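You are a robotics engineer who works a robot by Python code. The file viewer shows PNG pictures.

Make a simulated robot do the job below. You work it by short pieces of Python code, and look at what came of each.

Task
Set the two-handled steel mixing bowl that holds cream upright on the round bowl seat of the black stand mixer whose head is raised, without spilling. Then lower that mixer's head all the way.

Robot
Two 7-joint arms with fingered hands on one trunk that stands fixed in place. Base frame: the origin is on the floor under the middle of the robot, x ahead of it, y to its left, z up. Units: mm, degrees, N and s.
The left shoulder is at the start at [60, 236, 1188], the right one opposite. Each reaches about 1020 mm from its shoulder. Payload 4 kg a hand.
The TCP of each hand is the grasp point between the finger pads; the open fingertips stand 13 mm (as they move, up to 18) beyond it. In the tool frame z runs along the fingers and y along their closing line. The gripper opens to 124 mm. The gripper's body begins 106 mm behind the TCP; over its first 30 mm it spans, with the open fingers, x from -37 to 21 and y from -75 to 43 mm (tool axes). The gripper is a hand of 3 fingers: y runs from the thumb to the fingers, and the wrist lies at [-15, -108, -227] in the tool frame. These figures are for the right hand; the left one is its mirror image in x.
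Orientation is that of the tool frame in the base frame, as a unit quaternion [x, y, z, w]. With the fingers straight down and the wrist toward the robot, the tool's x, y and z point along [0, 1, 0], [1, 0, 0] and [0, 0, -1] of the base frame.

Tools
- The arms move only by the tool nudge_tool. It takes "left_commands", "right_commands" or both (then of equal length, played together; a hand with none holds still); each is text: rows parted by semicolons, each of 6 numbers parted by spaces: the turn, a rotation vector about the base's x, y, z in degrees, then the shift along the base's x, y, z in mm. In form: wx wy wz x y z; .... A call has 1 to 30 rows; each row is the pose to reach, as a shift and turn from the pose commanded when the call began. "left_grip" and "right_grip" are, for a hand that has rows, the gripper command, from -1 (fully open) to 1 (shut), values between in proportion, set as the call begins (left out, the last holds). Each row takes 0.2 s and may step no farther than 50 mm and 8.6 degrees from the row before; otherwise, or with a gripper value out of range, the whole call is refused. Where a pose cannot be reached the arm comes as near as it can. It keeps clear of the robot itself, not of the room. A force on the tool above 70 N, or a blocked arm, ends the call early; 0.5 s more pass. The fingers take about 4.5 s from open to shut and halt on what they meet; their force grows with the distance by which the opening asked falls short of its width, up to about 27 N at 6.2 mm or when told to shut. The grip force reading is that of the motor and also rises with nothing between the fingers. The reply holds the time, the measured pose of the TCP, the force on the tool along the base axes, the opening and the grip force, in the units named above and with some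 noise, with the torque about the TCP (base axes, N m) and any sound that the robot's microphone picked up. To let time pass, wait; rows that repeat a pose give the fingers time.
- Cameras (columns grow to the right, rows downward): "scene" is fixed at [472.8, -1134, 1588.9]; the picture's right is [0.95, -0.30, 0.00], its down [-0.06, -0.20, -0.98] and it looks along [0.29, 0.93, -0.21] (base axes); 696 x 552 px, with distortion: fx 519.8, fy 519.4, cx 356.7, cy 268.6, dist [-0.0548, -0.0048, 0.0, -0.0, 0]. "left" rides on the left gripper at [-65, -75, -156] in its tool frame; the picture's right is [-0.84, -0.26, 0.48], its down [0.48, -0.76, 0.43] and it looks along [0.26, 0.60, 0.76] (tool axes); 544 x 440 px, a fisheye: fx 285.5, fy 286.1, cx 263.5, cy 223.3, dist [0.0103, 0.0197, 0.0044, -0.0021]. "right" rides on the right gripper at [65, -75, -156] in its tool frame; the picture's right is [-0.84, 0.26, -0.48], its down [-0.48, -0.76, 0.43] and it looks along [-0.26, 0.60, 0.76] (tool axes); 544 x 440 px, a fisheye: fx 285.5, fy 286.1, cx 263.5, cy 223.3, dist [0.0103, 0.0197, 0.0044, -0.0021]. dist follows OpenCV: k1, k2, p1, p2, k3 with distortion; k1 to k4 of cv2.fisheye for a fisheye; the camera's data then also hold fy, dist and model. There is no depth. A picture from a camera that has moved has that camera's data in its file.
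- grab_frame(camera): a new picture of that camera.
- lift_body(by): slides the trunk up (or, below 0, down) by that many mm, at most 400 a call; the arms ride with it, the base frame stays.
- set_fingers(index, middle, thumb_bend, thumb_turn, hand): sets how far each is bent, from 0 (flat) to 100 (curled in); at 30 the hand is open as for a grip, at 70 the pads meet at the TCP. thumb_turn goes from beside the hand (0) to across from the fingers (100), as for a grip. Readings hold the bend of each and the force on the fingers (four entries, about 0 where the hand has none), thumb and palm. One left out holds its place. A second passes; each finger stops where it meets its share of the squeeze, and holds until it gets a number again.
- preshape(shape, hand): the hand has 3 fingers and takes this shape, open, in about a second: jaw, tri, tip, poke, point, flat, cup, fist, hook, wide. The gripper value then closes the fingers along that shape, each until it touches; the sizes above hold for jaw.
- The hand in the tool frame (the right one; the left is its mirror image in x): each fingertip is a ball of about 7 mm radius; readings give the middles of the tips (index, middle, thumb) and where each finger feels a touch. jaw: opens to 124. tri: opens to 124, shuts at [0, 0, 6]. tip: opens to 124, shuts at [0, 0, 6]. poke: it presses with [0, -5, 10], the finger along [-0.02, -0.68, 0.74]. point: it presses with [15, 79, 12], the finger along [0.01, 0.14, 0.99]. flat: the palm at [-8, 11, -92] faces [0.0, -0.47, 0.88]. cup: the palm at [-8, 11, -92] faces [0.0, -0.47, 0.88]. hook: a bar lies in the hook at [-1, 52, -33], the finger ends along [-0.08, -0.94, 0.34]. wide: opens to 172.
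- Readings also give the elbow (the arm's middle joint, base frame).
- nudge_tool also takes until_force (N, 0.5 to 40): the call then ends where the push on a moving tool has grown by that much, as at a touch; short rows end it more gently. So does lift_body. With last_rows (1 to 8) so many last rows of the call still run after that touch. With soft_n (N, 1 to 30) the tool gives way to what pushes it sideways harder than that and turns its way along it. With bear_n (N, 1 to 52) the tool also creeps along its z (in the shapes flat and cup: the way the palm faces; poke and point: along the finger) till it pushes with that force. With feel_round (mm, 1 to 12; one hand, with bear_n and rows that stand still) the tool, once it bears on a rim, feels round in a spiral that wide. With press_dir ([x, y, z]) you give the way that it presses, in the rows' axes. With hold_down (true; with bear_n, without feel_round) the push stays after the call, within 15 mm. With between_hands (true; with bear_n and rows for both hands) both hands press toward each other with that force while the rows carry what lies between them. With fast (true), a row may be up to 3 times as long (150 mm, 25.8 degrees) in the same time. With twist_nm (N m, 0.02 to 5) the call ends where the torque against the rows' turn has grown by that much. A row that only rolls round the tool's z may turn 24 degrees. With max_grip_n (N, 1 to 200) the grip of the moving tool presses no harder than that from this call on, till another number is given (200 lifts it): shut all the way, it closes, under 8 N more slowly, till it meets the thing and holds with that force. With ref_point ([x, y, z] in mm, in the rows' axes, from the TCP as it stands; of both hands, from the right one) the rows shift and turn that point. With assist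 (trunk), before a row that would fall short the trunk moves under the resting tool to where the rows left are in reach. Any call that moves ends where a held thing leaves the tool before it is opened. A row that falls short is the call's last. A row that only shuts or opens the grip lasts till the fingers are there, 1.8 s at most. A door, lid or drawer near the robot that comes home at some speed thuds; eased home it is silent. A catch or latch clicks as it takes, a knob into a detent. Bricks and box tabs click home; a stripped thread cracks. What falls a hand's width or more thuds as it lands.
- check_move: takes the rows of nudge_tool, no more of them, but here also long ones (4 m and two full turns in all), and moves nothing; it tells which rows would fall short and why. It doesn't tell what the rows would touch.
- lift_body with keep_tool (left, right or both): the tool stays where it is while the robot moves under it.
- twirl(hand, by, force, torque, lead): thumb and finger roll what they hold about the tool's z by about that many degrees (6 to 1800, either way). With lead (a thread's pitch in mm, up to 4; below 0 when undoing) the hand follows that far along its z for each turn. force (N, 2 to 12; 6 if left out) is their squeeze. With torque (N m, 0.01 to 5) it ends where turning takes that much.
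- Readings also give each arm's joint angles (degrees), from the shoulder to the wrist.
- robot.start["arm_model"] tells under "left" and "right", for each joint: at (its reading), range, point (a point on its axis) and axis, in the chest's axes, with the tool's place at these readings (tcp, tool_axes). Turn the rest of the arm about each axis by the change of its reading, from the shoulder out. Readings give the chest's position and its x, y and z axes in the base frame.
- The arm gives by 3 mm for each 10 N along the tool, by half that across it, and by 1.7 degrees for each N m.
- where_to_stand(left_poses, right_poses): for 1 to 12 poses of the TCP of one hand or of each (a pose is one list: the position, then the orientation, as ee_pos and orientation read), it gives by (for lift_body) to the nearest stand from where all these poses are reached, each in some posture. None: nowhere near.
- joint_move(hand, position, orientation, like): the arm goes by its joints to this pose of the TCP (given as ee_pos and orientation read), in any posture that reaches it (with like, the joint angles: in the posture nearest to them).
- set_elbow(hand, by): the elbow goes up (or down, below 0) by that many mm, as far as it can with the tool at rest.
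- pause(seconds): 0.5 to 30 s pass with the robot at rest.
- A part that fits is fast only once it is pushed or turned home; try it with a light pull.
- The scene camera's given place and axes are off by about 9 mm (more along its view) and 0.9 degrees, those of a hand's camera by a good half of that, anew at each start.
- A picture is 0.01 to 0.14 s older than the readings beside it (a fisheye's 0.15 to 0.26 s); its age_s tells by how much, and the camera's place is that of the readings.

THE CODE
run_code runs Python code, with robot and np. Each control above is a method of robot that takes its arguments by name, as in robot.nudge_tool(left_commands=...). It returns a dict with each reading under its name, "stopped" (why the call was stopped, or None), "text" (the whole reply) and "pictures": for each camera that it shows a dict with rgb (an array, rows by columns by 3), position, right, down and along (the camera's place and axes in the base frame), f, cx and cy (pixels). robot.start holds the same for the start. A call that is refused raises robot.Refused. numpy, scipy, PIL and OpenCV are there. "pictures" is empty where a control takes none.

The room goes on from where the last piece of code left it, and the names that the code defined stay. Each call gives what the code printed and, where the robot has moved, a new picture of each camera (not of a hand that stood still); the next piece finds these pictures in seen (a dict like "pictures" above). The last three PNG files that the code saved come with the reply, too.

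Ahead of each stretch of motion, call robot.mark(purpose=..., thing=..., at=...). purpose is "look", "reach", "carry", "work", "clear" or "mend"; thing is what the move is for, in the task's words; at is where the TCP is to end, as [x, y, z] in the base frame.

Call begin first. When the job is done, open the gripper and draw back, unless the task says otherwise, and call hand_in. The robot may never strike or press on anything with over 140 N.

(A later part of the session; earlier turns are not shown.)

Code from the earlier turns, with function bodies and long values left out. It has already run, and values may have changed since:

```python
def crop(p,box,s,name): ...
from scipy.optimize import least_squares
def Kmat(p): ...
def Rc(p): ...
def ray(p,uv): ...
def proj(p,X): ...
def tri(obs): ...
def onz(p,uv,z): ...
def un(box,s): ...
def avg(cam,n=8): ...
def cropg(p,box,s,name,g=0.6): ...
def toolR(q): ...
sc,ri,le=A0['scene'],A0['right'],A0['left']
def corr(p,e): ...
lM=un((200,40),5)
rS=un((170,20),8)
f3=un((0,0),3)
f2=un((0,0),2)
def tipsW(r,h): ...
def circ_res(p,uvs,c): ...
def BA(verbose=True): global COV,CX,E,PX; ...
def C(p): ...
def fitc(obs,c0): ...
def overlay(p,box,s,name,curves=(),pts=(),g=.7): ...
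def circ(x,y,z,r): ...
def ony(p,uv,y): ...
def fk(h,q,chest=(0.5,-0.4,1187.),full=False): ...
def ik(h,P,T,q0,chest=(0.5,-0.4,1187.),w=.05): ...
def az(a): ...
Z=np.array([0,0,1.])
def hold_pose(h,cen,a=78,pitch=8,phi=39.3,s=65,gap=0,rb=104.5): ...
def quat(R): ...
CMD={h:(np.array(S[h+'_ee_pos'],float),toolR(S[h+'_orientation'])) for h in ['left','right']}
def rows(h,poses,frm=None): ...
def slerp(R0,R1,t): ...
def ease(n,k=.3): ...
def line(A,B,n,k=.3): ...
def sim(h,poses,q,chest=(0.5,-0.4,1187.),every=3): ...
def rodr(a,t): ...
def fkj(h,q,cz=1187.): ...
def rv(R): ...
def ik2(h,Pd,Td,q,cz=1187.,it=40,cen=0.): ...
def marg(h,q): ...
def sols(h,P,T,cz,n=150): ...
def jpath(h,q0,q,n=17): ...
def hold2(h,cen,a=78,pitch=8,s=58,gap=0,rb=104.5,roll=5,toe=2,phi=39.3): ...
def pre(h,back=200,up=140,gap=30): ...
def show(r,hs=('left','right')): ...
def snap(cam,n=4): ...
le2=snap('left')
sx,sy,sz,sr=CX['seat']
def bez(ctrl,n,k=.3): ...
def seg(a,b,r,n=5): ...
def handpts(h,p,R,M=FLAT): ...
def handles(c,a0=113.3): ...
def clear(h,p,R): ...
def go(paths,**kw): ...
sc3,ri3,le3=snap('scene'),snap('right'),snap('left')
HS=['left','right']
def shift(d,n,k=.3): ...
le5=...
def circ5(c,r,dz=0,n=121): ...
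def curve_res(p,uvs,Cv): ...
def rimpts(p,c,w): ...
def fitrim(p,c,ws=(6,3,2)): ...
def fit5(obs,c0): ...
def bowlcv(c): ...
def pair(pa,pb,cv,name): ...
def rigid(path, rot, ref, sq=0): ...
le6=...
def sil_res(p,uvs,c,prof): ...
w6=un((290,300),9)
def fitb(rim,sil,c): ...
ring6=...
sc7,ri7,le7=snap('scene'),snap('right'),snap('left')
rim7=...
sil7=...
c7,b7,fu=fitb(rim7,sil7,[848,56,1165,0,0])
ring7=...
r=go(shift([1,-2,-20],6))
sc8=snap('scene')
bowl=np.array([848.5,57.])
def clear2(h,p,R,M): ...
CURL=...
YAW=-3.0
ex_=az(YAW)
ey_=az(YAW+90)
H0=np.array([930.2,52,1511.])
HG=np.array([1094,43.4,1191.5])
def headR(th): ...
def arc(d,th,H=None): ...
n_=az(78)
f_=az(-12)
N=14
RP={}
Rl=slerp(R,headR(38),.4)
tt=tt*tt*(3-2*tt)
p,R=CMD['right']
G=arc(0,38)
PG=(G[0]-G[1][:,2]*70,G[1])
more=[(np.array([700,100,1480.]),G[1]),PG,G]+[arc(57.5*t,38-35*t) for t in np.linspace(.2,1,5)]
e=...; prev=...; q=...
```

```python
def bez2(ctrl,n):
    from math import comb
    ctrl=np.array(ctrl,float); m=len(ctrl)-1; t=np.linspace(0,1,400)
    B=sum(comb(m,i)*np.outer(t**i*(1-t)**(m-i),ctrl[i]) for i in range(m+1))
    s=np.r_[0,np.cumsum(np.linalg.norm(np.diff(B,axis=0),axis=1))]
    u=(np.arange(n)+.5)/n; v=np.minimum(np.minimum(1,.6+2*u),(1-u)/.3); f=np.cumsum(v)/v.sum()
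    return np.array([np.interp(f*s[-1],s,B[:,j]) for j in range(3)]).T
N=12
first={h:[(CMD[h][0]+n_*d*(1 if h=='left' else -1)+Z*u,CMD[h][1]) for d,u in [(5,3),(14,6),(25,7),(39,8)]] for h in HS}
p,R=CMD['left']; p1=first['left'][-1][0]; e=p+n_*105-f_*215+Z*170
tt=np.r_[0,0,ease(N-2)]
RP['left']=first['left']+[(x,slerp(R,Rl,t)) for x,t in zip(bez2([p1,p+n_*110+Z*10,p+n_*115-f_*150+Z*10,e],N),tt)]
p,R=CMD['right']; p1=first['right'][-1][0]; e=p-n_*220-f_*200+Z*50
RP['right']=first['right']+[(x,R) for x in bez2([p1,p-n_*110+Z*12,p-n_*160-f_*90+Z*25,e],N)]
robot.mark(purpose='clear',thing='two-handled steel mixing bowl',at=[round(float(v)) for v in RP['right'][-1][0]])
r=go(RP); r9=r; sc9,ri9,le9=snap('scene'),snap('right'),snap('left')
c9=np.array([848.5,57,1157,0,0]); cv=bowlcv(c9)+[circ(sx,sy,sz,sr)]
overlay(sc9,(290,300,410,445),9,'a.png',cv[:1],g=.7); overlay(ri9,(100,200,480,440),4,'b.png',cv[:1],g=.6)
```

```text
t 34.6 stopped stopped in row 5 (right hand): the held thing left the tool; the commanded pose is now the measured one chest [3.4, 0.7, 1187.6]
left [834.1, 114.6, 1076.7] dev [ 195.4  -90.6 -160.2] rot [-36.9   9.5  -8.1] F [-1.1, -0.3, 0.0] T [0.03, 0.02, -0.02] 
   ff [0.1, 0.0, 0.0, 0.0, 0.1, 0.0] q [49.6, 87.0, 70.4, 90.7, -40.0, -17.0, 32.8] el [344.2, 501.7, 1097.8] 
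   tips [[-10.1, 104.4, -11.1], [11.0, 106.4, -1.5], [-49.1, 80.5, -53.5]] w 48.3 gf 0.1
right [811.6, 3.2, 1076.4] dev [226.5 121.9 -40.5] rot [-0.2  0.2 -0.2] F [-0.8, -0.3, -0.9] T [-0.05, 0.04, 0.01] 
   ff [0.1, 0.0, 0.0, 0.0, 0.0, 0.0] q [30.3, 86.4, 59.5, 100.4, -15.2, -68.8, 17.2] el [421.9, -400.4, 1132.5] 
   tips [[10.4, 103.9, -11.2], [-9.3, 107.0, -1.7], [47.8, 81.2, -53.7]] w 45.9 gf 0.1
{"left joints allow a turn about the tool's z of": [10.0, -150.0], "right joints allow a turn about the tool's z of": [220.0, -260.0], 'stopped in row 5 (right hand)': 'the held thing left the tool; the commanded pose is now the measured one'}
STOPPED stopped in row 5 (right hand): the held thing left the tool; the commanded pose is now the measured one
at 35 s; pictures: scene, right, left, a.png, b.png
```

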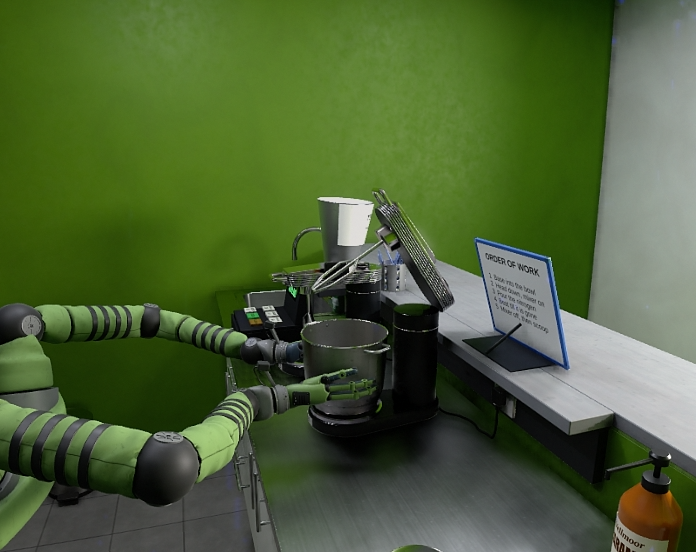

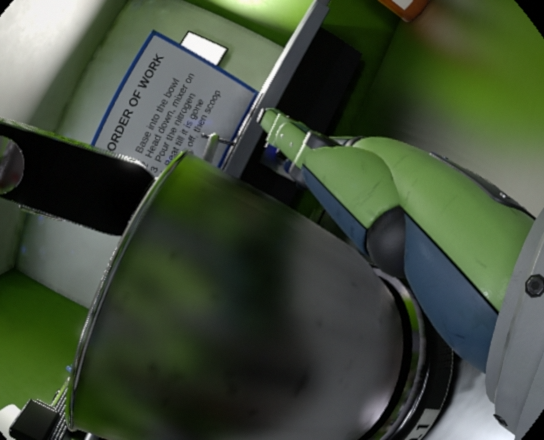

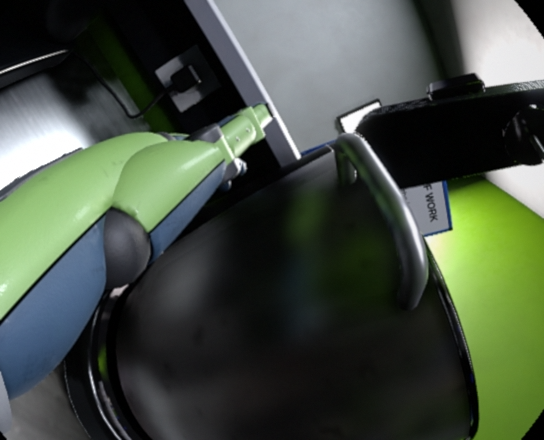

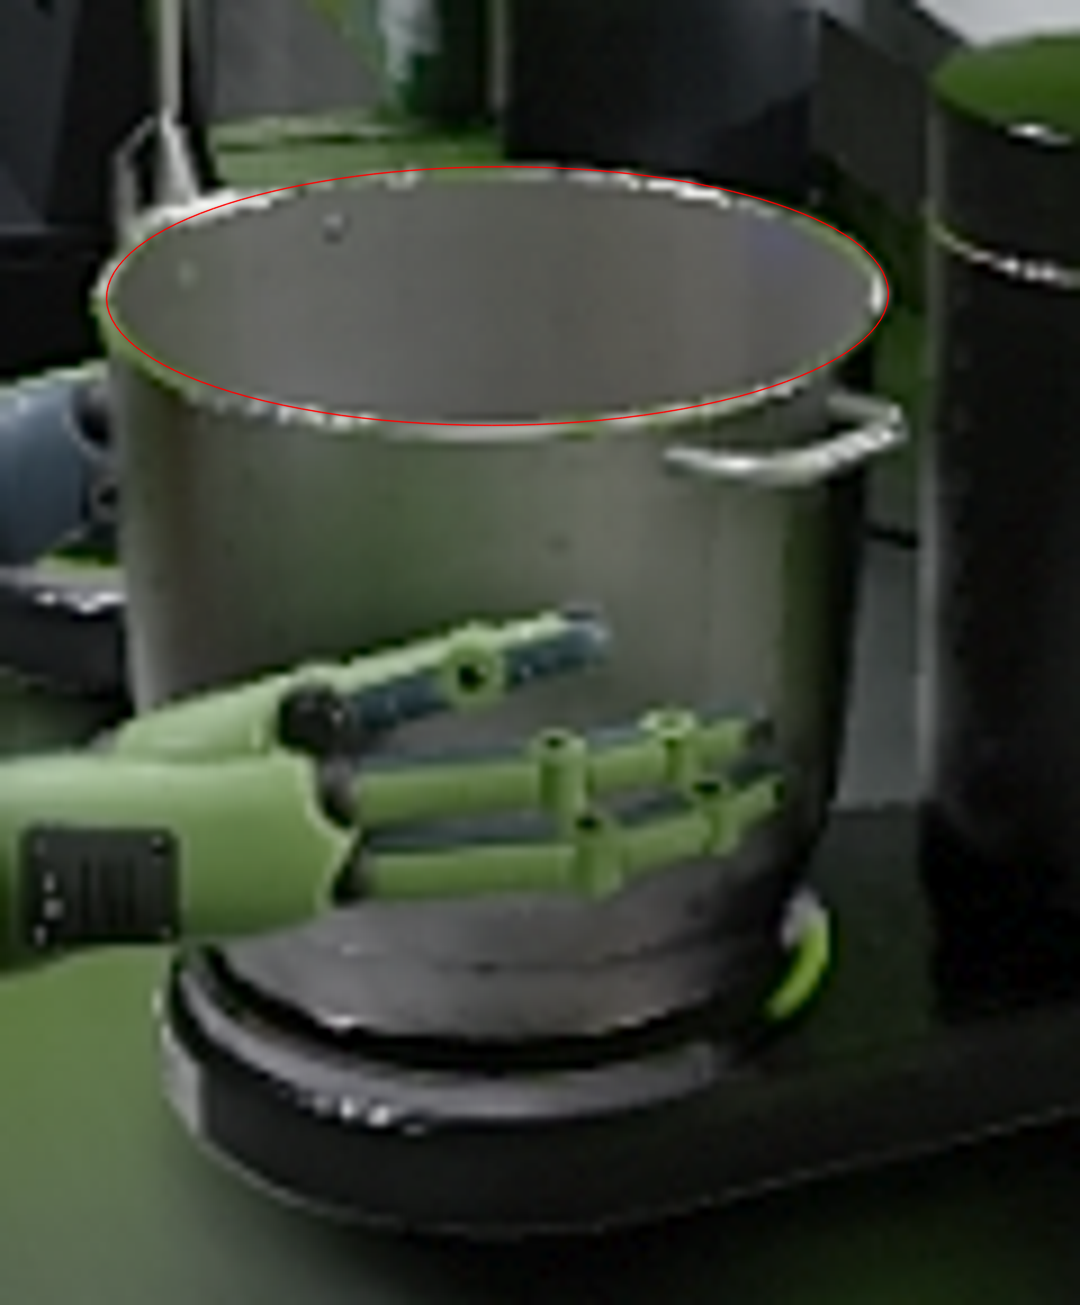

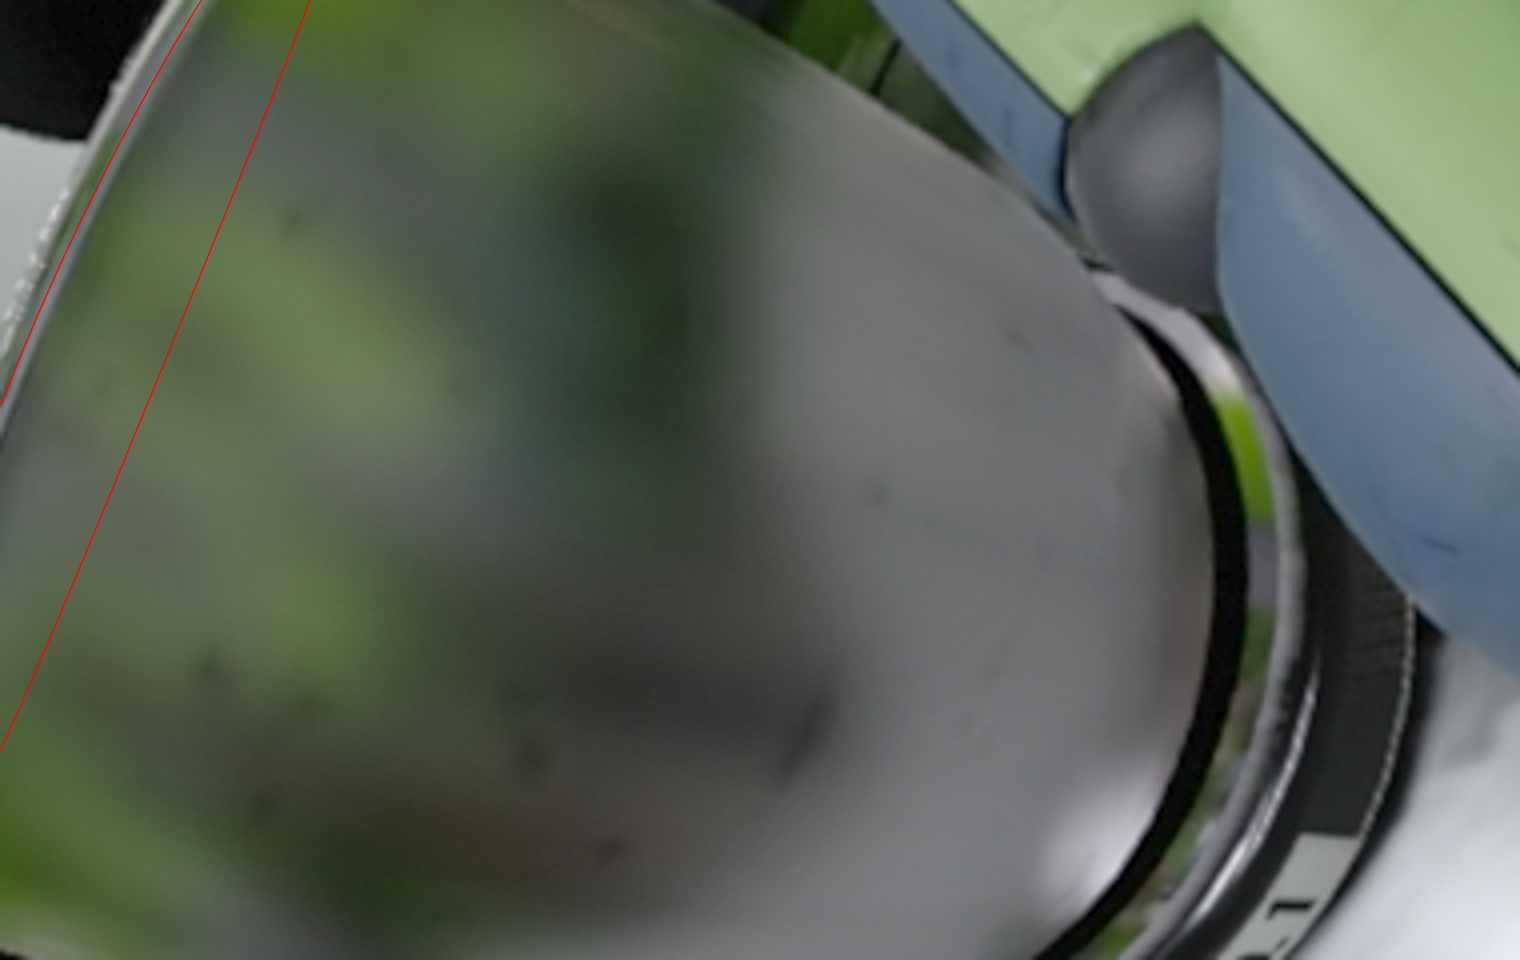

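```python
def sync(r):
    for h in HS: CMD[h]=(np.array(r[h+'_ee_pos'],float),toolR(r[h+'_orientation']))
sync(r9)
print('cable',tri([(C(ri),rS(372,1148)),(C(le),lM(872,480)),(C(le5),f2(312,194)),(C(sc9),(494.5,437.5)),(C(le3),f2(1058-850+130,182))]))
print('cable2',tri([(C(le),lM(463,730)),(C(le6),f3(432,300)),(C(le7),f3(392,317)),(C(le2),(106,113.5))]))
w9=un((100,200),4); z14=un((298,378),14)
def fitz(obs,c): 
    o=least_squares(lambda v:np.concatenate([circ_res(C(p),u,[sx,sy,v[0],v[1]]) for p,u in obs]),c); return o.x,np.sqrt(np.mean(o.fun**2))
print('ring inner bottom',fitz([(sc,[z14(*u) for u in [(240,375),(290,305),(430,240),(560,212),(700,197),(830,205),(900,238),(1010,270)]])],[950,85]))
print('ring outer bottom',fitz([(sc,[z14(*u) for u in [(168,430),(195,500),(290,570),(450,622),(650,645),(830,635),(990,595)]])],[950,95]))
print('ring top near',fitz([(sc,[z14(*u) for u in [(232,450),(330,515),(480,562),(650,578),(830,565),(990,530)]]),(ri9,[w9(*u) for u in [(1160,335),(1210,400),(1243,510),(1243,640),(1215,760),(1165,865),(1100,935)]])],[960,88]))
rim9=[(sc9,[w6(*u) for u in [(103,305),(135,252),(260,200),(400,176),(520,173),(640,181),(720,197),(810,225),(862,258),(879,295),(840,355),(760,393),(640,422),(500,432),(340,420),(240,402),(140,358)]]),(ri9,[w9(*u) for u in [(180,20),(115,135),(60,250),(10,370)]])]
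sil9=[(sc9,[w6(*u) for u in [(230,960),(340,1020),(480,1040),(600,1033),(700,1000),(833,790),(848,670),(858,560),(124,600)]]),(ri9,[w9(*u) for u in [(740,15),(870,92),(990,175),(1090,275),(1165,370),(1205,480),(1213,600),(1190,740),(1135,855),(1045,945)]]),(le9,[(200,213),(250,184),(290,165),(130,290),(117,340),(124,385),(150,430)])]
print(fitb(rim9,sil9,c9))
```

```text
cable (array([1171.8, -151.6,  913.9]), [array([-0.5, -0. ]), array([-0.5,  0.9]), array([1.5, 1.8]), array([-0.1, -0.8]), array([1.6, 0.8])])
cable2 (array([1169.4,  268.7,  916.9]), [array([-0.7, -0.8]), array([ 2.6, -0.6]), array([ 0.5, -0.6]), array([-2.6,  1.8])])
ring inner bottom (array([951.6,  81. ]), np.float64(0.3847597225698666))
ring outer bottom (array([950. ,  93.9]), np.float64(0.22046081323212322))
ring top near (array([961.2,  90. ]), np.float64(0.5080819214396075))
(array([ 846.6,   57. , 1156.1,   -0. ,    0.2]), array([846. ,  56.9, 960.1]), array([ 0.9,  1.2,  1.1,  0.5,  0.6,  0.3,  0.7,  0.3,  0. ,  0.7,  0.3, -0.3, -1.1, -1.1, -0.3, -0.8, -0.2,  0.6,  0.6,  0.5,  0.4, -2.5, -3.8, -5.4, -3. ,
       -0.5, -0.6, -0.8, -1.2, -0.5,  2.2,  2.3,  2.1,  1.4,  0.8,  0.6,  0.5,  0.8,  0.4, -1.2,  4.6,  3.9,  2.5,  0.7,  0.1, -0.3, -1.3]))
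at 35 s; pictures: none, as the robot has not moved
```

```python
N=14; eL=RP['left'][-1][0]; eR=RP['right'][-1][0]
p,R=CMD['left']; tt=np.r_[0,0,0,ease(N-3)]
RP['left']=[(x,slerp(R,Rl,t)) for x,t in zip(bez([p,p+n_*50-f_*10,p+n_*55-f_*150,eL],N),tt)]
p,R=CMD['right']
RP['right']=[(x,R) for x in bez([p,p-n_*60-f_*15,p-n_*110-f_*100+Z*20,eR],N)]
for h in HS: print(h,np.array([clear2(h,*x,CURL) for x in RP[h]]).min(0))
r=go(RP); r10=r
if not r['stopped']:
    robot.mark(purpose='reach',thing="handle of the mixer's raised head",at=[round(float(v)) for v in arc(0,38)[0]])
    r=robot.preshape(shape='jaw',hand='left'); show(r,['left'])
    ri10,le10=snap('right'),snap('left')
```

```text
left [ 28.2  20.6 170.5]
right [ 52.4  27.5 189.6]
t 38.6 stopped None chest [3.3, -0.4, 1185.8]
left [639.0, 205.0, 1236.8] dev [ 0.3 -0.2 -0.1] rot [-0.  -0.1  0.1] F [-0.1, 0.4, -0.2] T [-0.01, 0.01, 0.01] 
   ff [0.1, 0.0, 0.1, 0.0, 0.0, 0.0] q [73.1, 28.7, 74.6, 132.0, -17.4, -34.1, 21.7] el [155.6, 522.1, 1450.2] 
   tips [[-10.1, 104.4, -11.1], [10.1, 107.7, -1.1], [-49.1, 80.5, -53.5]] w 47.9 gf 0.1
right [586.8, -121.2, 1115.6] dev [ 1.7 -2.5 -1.3] rot [0. 0. 0.] F [0.6, 0.4, -0.4] T [-0.03, 0.05, 0.01] 
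   ff [0.0, 0.1, 0.0, 0.0, 0.1, 0.0] q [56.0, 73.4, 59.3, 145.6, -18.9, -85.8, 15.1] el [304.1, -550.7, 1172.6] 
   tips [[10.9, 104.1, -11.4], [-9.3, 107.0, -1.7], [47.8, 81.2, -53.7]] w 45.9 gf 0.1
{"left joints allow a turn about the tool's z of": [300.0, -50.0], "right joints allow a turn about the tool's z of": [10.0, -270.0]}
t 39.5 stopped None chest [3.3, -0.4, 1185.8]
left [639.0, 204.9, 1236.7] dev [ 0.3 -0.3 -0.2] rot [-0.  -0.1  0.1] F [-0.5, -0.8, -0.7] T [0.03, 0.0, 0.01] 
   ff [0.1, 0.1, 0.1, 0.1, 0.0, 0.1] q [73.0, 28.7, 74.6, 132.0, -17.5, -34.1, 21.7] el [154.3, 520.9, 1449.5] 
   tips [[-8.5, 69.2, 5.2], [8.4, 73.0, 5.8], [-10.3, -61.2, 4.9]] w 108.8 gf 0.1
at 40 s; pictures: scene, right, left
```

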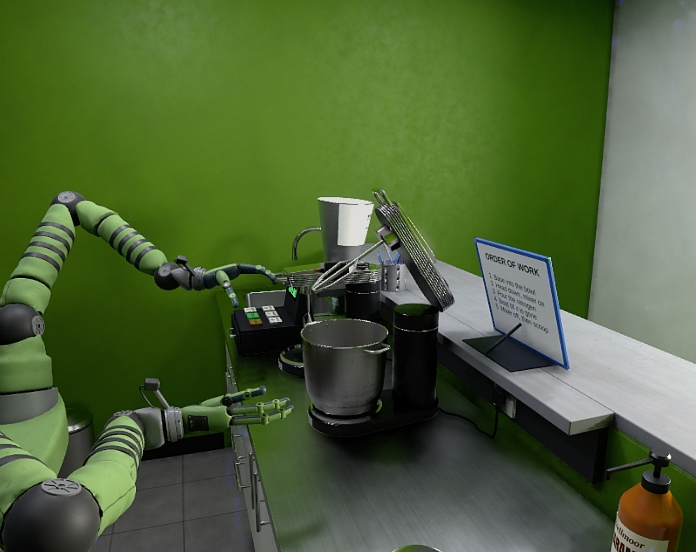

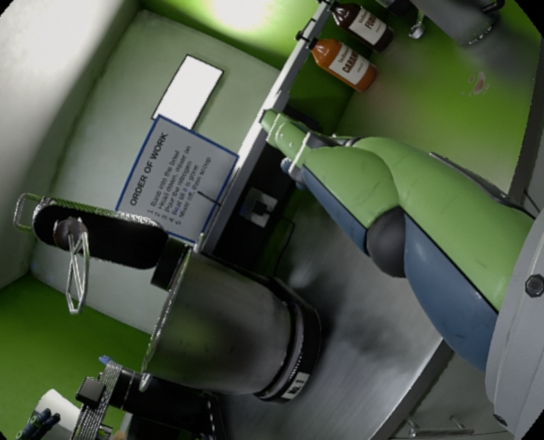

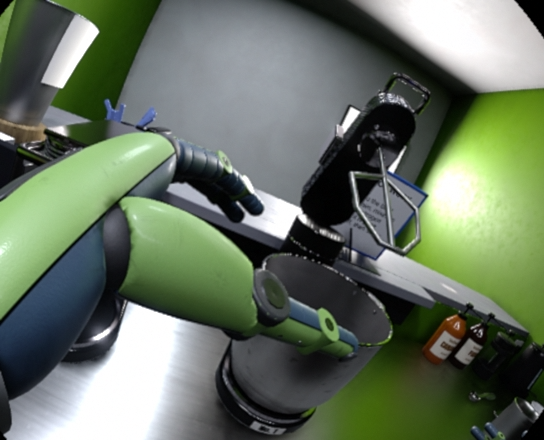

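```python
overlay(le10,(270,60,450,280),6,'a.png',[np.array([HG-ey_*50,HG+ey_*50])],[PX['hd1L'],PX['hd1R'],PX['btip']],g=.55)
overlay(ri10,(0,170,230,440),5,'b.png',[np.array([HG-ey_*50,HG+ey_*50])],[PX['hd1L'],PX['hd1R'],PX['btip']],g=.55)
G=arc(0,38); PG=(G[0]-G[1][:,2]*55,G[1]); p,R=CMD['left']; N=16
tt=np.minimum(1,ease(N)*1.15)
UP=[(x,slerp(R,G[1],t)) for x,t in zip(bez([p,p+[40,-40,200],G[0]-G[1][:,2]*150,PG[0]],N),tt)]
more=[G]+[arc(57.5*t,38-28*t) for t in np.linspace(.2,1.03,5)]
print(robot.check_move(left_commands=rows('left',UP+more))['text'])
JAW=np.array(seg([0,39,-96],[0,80,-52],18)+seg([0,80,-52],[0,69,5],17)+seg([0,-22,-108],[0,-69,2],12)+seg([-12,-53,-156],[-15,-108,-227],38)+[[65,-80,-163,22]])
print(np.array([clear2('left',*x,JAW) for x in UP]).T.round())
q=np.array(r['left_joint angles'])
for x in UP+more: q,e=ik2('left',*x,q); print(x[0],q)
# beater sweep against the bowl
for d in range(0,60,5):
    B=np.array([HG+rodr(ey_,-np.radians(d))@(PX[k]-HG) for k in ['btip','bL1','bR1']]); print(d,np.hypot(*(B[:,:2]-[846.5,57]).T),B[:,2])
```

```text
every row is in reach
left fingertips at the last pose, as now bent (base frame): [[750.0, 53.0, 1281.0], [751.0, 70.0, 1282.0], [728.0, 55.0, 1149.0]]
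[[133. 141. 157. 180. 203. 218. 235. 255. 276. 298. 320. 338. 348. 348. 345. 343.]
 [142. 149. 162. 179. 187. 201. 218. 238. 260. 284. 307. 327. 335. 332. 326. 323.]
 [151. 147. 142. 138. 137. 142. 148. 151. 158. 166. 172. 169. 162. 151. 142. 139.]]
[ 639.5  204.3 1241.1] [ 72.7  27.9  74.5 131.6 -17.  -33.6  21.6]
[ 642.2  201.7 1253.6] [ 72.3  25.2  75.1 131.  -15.4 -32.9  21.4]
[ 647.2  196.9 1274.2] [ 71.4  20.9  75.8 129.6 -13.  -31.6  21. ]
[ 655.3  189.5 1302.5] [ 69.3  15.4  75.6 127.1  -9.5 -29.3  19.9]
[ 667.4  178.9 1338.2] [ 63.5   9.8  72.4 123.1  -3.7 -25.8  15.6]
[ 682.3  166.3 1375.1] [ 51.8   7.   64.2 118.    7.9 -22.2   2.8]
[ 699.4  152.6 1410.6] [ 37.2   7.2  54.2 112.   26.1 -20.4 -19.2]
[ 718.5  137.9 1444.6] [ 24.4   9.3  46.3 105.1  45.  -21.5 -43.8]
[ 740.1  122.4 1476.8] [ 14.7  12.8  41.7  97.4  58.8 -24.8 -64.8]
[ 764.4  106.  1506.5] [  7.3  17.6  39.6  88.8  67.  -29.2 -81.5]
[ 792.1   89.1 1532.6] [  1.1  23.4  38.6  79.   71.  -33.5 -95.5]
[ 822.5   73.2 1551.3] [  -4.4   29.9   37.7   68.6   72.3  -36.5 -107.2]
[ 849.8   62.  1557.9] [  -7.7   35.4   37.5   59.5   74.   -37.  -114.4]
[ 870.4   56.3 1554.6] [  -9.3   39.3   37.5   53.6   74.9  -36.5 -118. ]
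[ 881.8   54.6 1548.6] [  -9.8   41.3   37.3   51.    75.   -35.9 -119.2]
[ 885.3   54.4 1546.1] [  -9.9   41.8   37.2   50.4   74.9  -35.7 -119.3]
[ 928.6   52.1 1512.2] [ -10.9   49.2   36.7   41.5   74.7  -32.6 -122.5]
[ 868.2   55.2 1473. ] [ -4.5  35.7  32.3  74.3  44.3 -36.7 -79.8]
[ 815.    58.  1420.3] [  1.7  31.   35.   95.   24.9 -49.8 -58.5]
[ 773.9   60.2 1357.8] [  5.2  31.9  35.  109.3  12.4 -65.8 -47.5]
[ 746.5   61.6 1288.2] [  6.5  38.3  32.  117.4   1.6 -82.6 -42.5]
[ 734.1   62.3 1214.4] [  6.7  48.7  26.5 118.8  -9.4 -97.5 -40.8]
0 [77.7 56.5 60.7] [1273.1 1326.6 1326.2]
5 [83.6 57.  60.8] [1244.4 1304.8 1304.5]
10 [86.9 58.9 62.3] [1215.3 1282.1 1282. ]
15 [87.7 61.2 64.3] [1186.1 1258.7 1258.7]
20 [86.  63.2 66.1] [1156.8 1234.8 1235. ]
25 [81.7 64.4 67.2] [1127.9 1210.5 1210.9]
30 [74.9 64.7 67.5] [1099.4 1186.2 1186.6]
35 [65.6 64.  66.9] [1071.6 1161.8 1162.4]
40 [54.  62.4 65.4] [1044.8 1137.7 1138.5]
45 [40.  60.2 63.5] [1019.  1114.  1114.9]
50 [23.9 57.9 61.6] [ 994.6 1090.9 1091.9]
55 [ 5.7 56.5 60.5] [ 971.6 1068.5 1069.7]
at 40 s; pictures: scene, a.png, b.png
```

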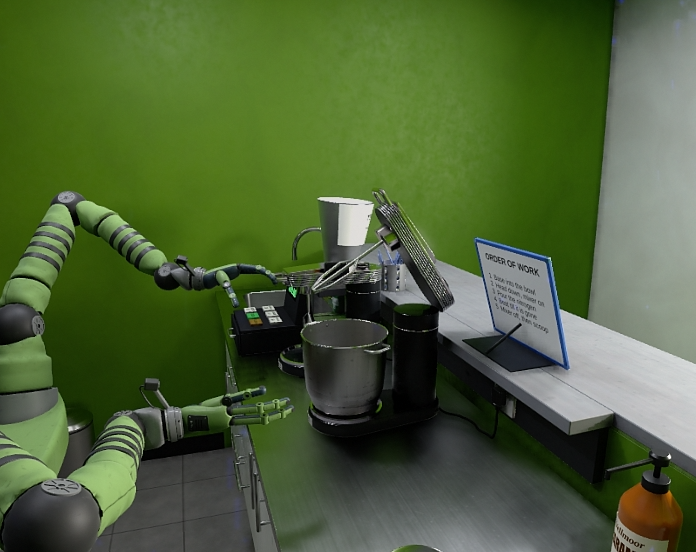

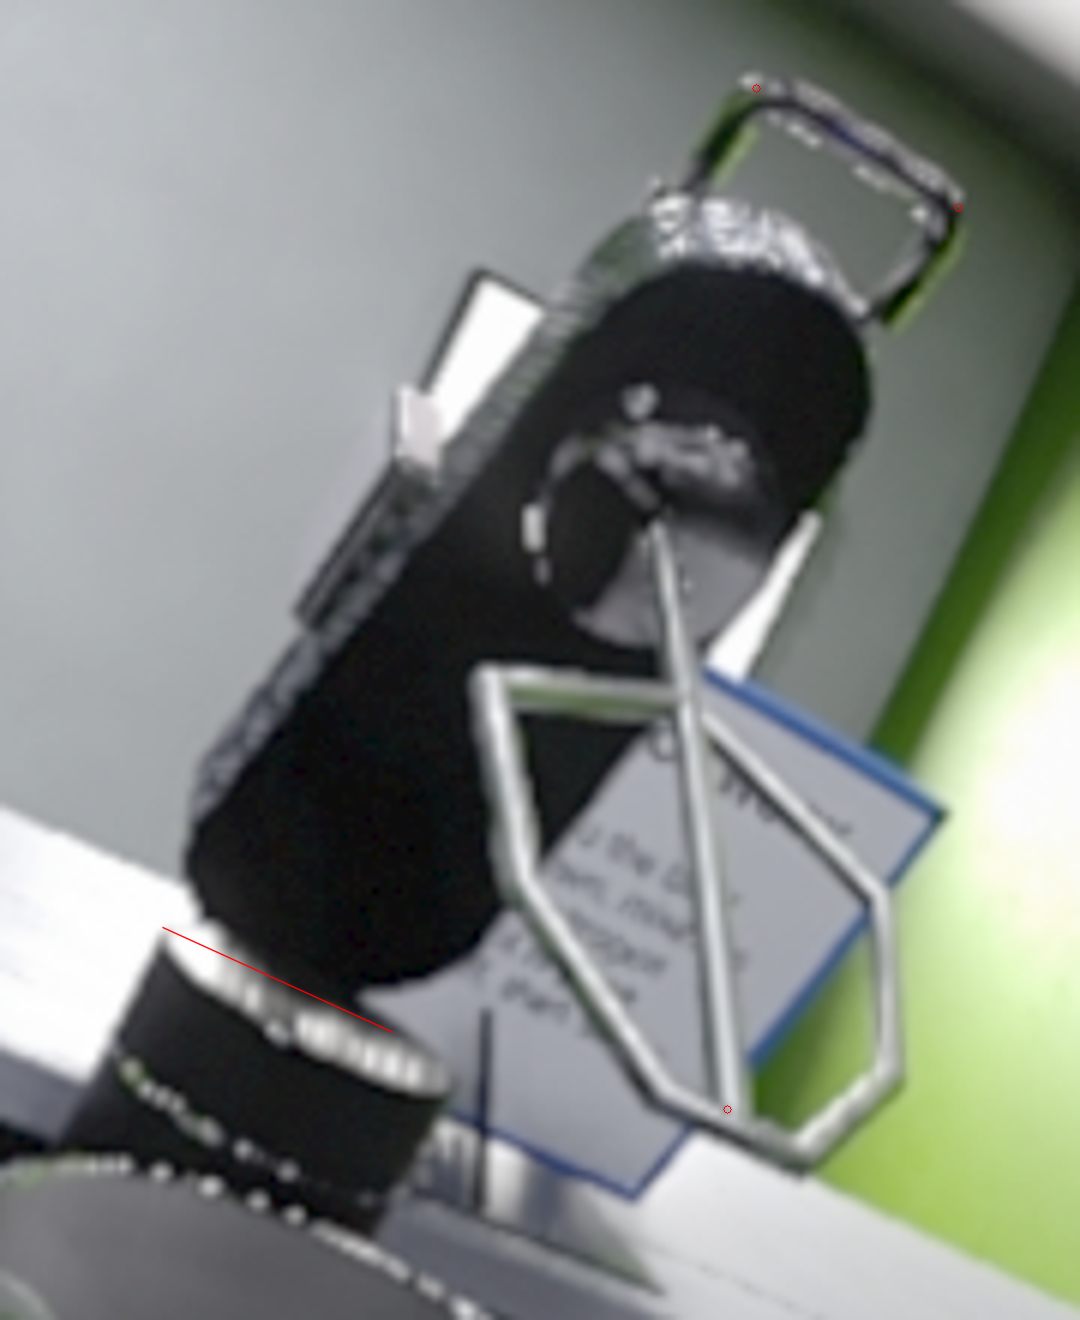

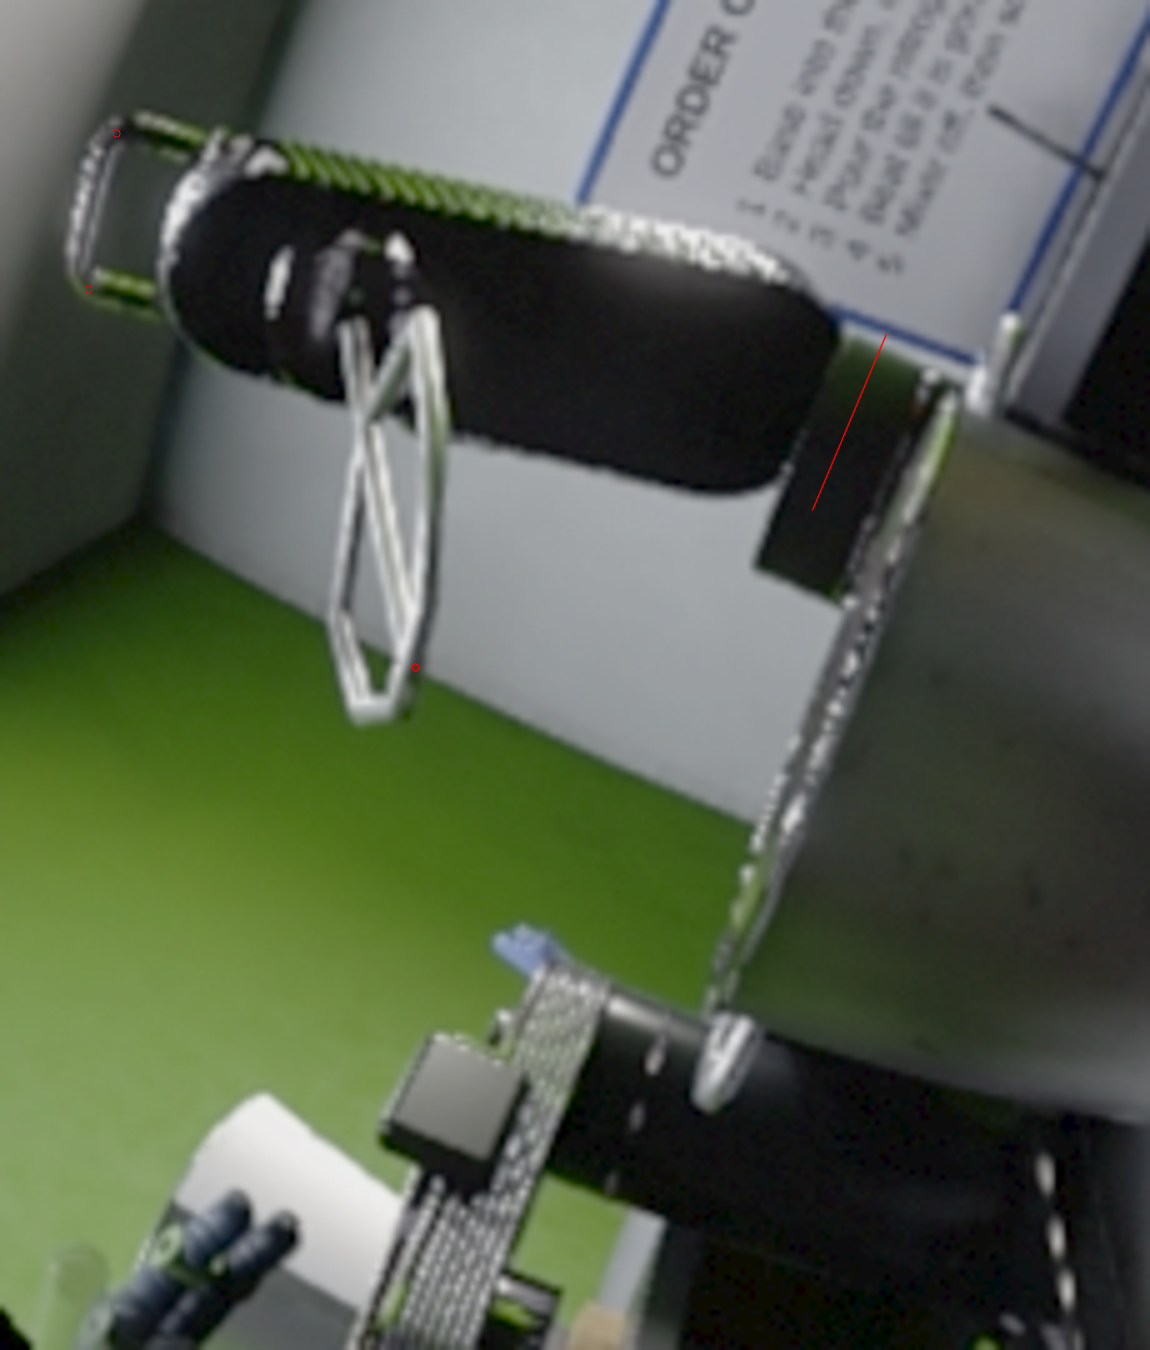

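```python
best=None
for c1 in [[40,-40,200],[80,-20,170],[110,0,160],[130,10,150],[100,-40,170],[140,-10,170]]:
    U=[(x,slerp(R,G[1],t)) for x,t in zip(bez([p,p+c1,G[0]-G[1][:,2]*140,PG[0]],N),tt)]
    q=np.array(r['left_joint angles']); Q=[q]
    for x in U: q,e=ik2('left',*x,q); Q.append(q)
    Q=np.array(Q); cl=np.array([clear2('left',*x,JAW) for x in U]).min(0); st=np.abs(np.diff(Q,axis=0)).max()
    print(c1,Q[:,1].min(),st,cl)
    if cl.min()>85 and (best is None or Q[:,1].min()>best[0]): best=(Q[:,1].min(),U)
UP=best[1]
ck=robot.check_move(left_commands=rows('left',UP+more))['text']; print(ck)
if ck.startswith('every'):
    r=go({'left':UP},left_grip=0.3); r11=r; sc11,le11,ri11=snap('scene'),snap('left'),snap('right')
    overlay(le11,(0,0,544,440),3,'a.png',[],[PX['hd1L'],PX['hd1R']]+list(tipsW(r,'left')))
    overlay(sc11,(290,140,430,260),8,'b.png',[],[PX['hd1L'],PX['hd1R']]+list(tipsW(r,'left')))
```

```text
[40, -40, 200] 7.231984890623349 24.006223257490465 [132.6 142.1 136.8]
[80, -20, 170] 10.318525241824242 21.004902496622336 [132.  141.7 128.4]
[110, 0, 160] 11.938353192136498 19.997505555815138 [131.6 141.4 122.1]
[130, 10, 150] 13.202355582805152 19.55451005585799 [131.3 141.2 116.8]
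[100, -40, 170] 11.721785650066602 19.436098994681853 [131.5 141.1 118.4]
[140, -10, 170] 13.31924774253504 19.301813969904572 [131.2 141.  114.1]
every row is in reach
left fingertips at the last pose, as now bent (base frame): [[750.0, 53.0, 1281.0], [751.0, 70.0, 1282.0], [728.0, 55.0, 1149.0]]
t 44.1 stopped None chest [2.4, -0.5, 1188.3]
left [884.8, 52.9, 1544.2] dev [-0.5 -1.5 -1.9] rot [-0.1  0.1 -0. ] F [0.1, -0.3, -0.7] T [-0.02, 0.02, -0.02] 
   ff [0.1, 0.1, 0.0, 0.1, 0.0, 0.0] q [-15.7, 39.0, 22.8, 51.5, 82.7, -31.0, -116.6] el [322.8, 249.2, 1486.9] 
   tips [[-8.2, 29.2, 5.5], [9.6, 29.0, 5.3], [0.1, -30.6, 7.6]] w 44.9 gf 0.0
{"left joints allow a turn about the tool's z of": [10.0, -50.0]}
at 44 s; pictures: scene, left, a.png, b.png
```

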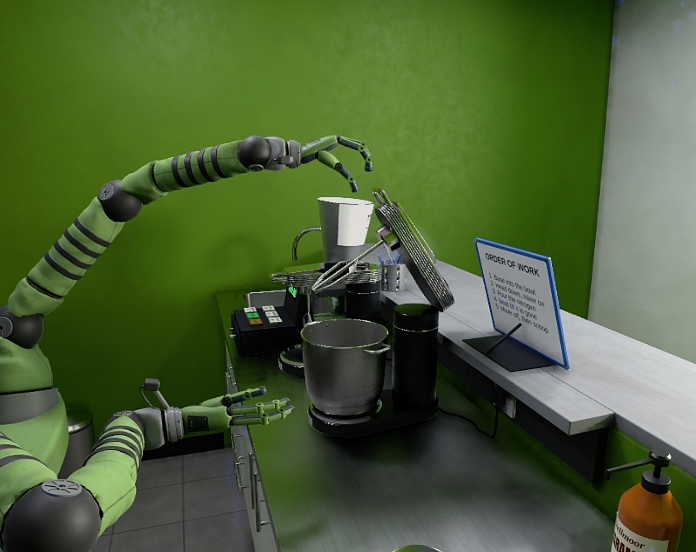

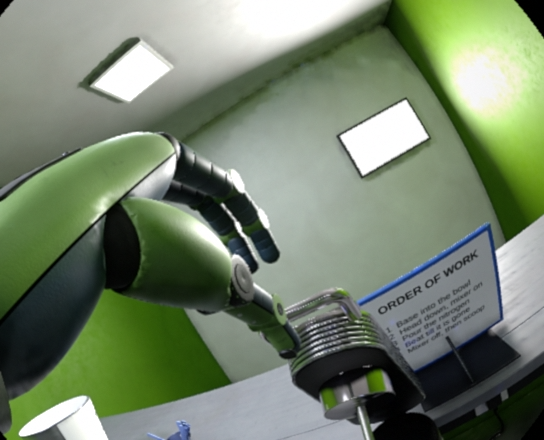

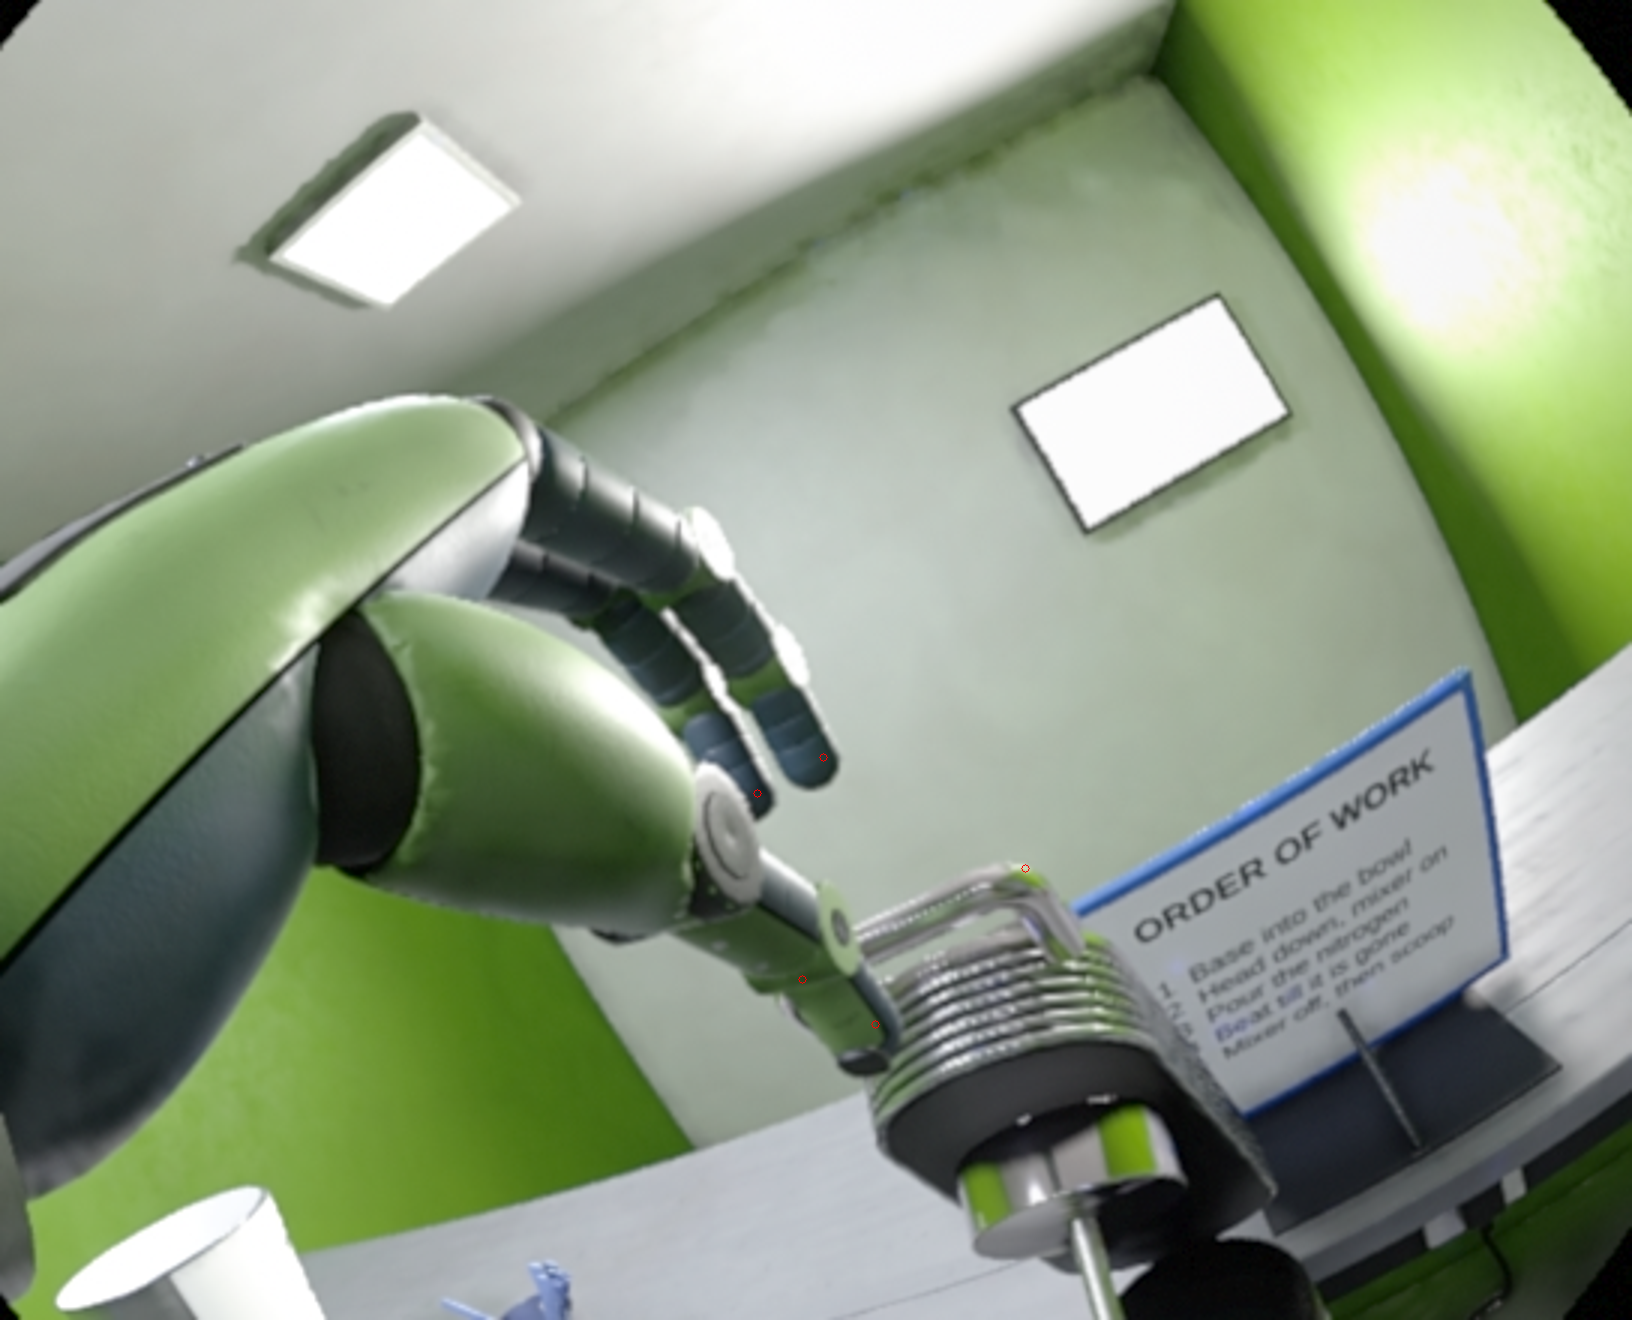

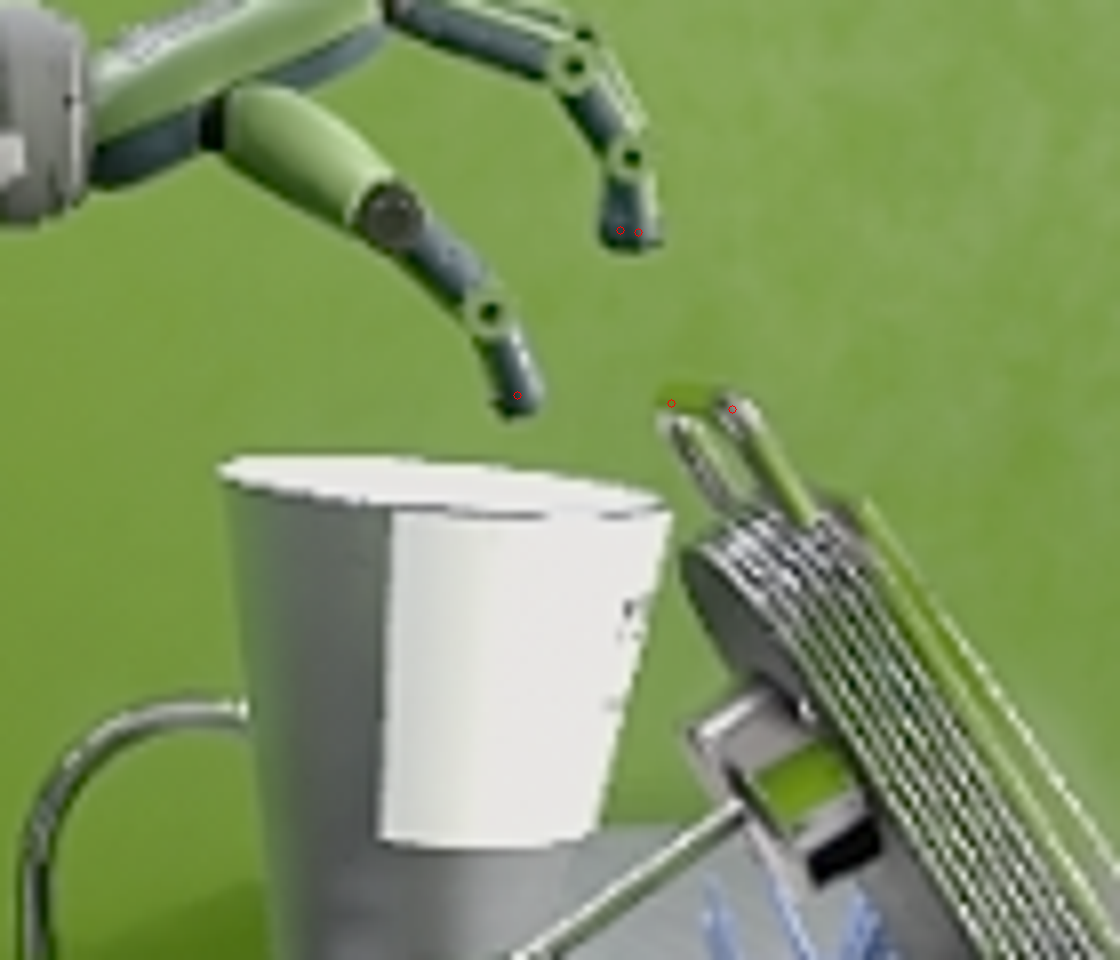

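```python
H0=np.array([930.3,53.,1510.3])
G=arc(0,38); G=(G[0]+[0,1,.8],G[1])
r=go({'left':line(CMD['left'],G,5)})
if not r['stopped'] and np.linalg.norm(r['left_contact_force'])<4:
    r=go({'left':[G]},left_grip=1)
r12=r; sc12=snap('scene'); overlay(sc12,(290,140,430,260),7,'b.png',[],list(tipsW(r,'left')))
```

```text
t 45.6 stopped None chest [2.6, -0.6, 1188.3]
left [930.2, 52.9, 1511.8] dev [ 1.5 -1.2 -0.5] rot [-0.2  0.2 -0.2] F [0.2, -0.7, -0.3] T [-0.02, -0.02, -0.06] 
   ff [0.0, 0.1, 0.0, 0.0, 0.0, 0.1] q [-15.1, 46.6, 23.0, 42.5, 83.8, -28.3, -120.4] el [358.1, 231.2, 1448.7] 
   tips [[-8.2, 29.2, 5.5], [9.6, 29.0, 5.3], [0.1, -30.6, 7.6]] w 44.9 gf 0.1
{"left joints allow a turn about the tool's z of": [10.0, -30.0]}
t 48.5 stopped None chest [2.7, -0.8, 1188.3]
left [930.6, 52.5, 1511.3] dev [ 1.9 -1.6 -1. ] rot [-0.2  0.1 -0.1] F [-1.2, -1.1, -0.3] T [0.04, -0.07, 0.01] 
   ff [15.4, 10.0, 0.0, 0.1, 27.5, 0.0] q [-15.1, 46.5, 22.9, 42.6, 83.5, -28.2, -120.0] el [358.1, 231.2, 1448.7] 
   tips [[-6.6, 10.1, 3.6], [8.5, 10.8, 4.6], [1.1, -11.5, 8.0]] w 9.8 gf 27.1
{'left_mean force': [-0.38, -0.3, 0.1], 'left_touch': [[-6.7, 7.5, 3.8], [9.1, 6.2, 2.9], [-1.3, -3.9, -2.3]], 'right_mean force': [-0.02, -0.09, -0.09], "left joints allow a turn about the tool's z of": [10.0, -40.0]}
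at 49 s; pictures: scene, left, b.png
```

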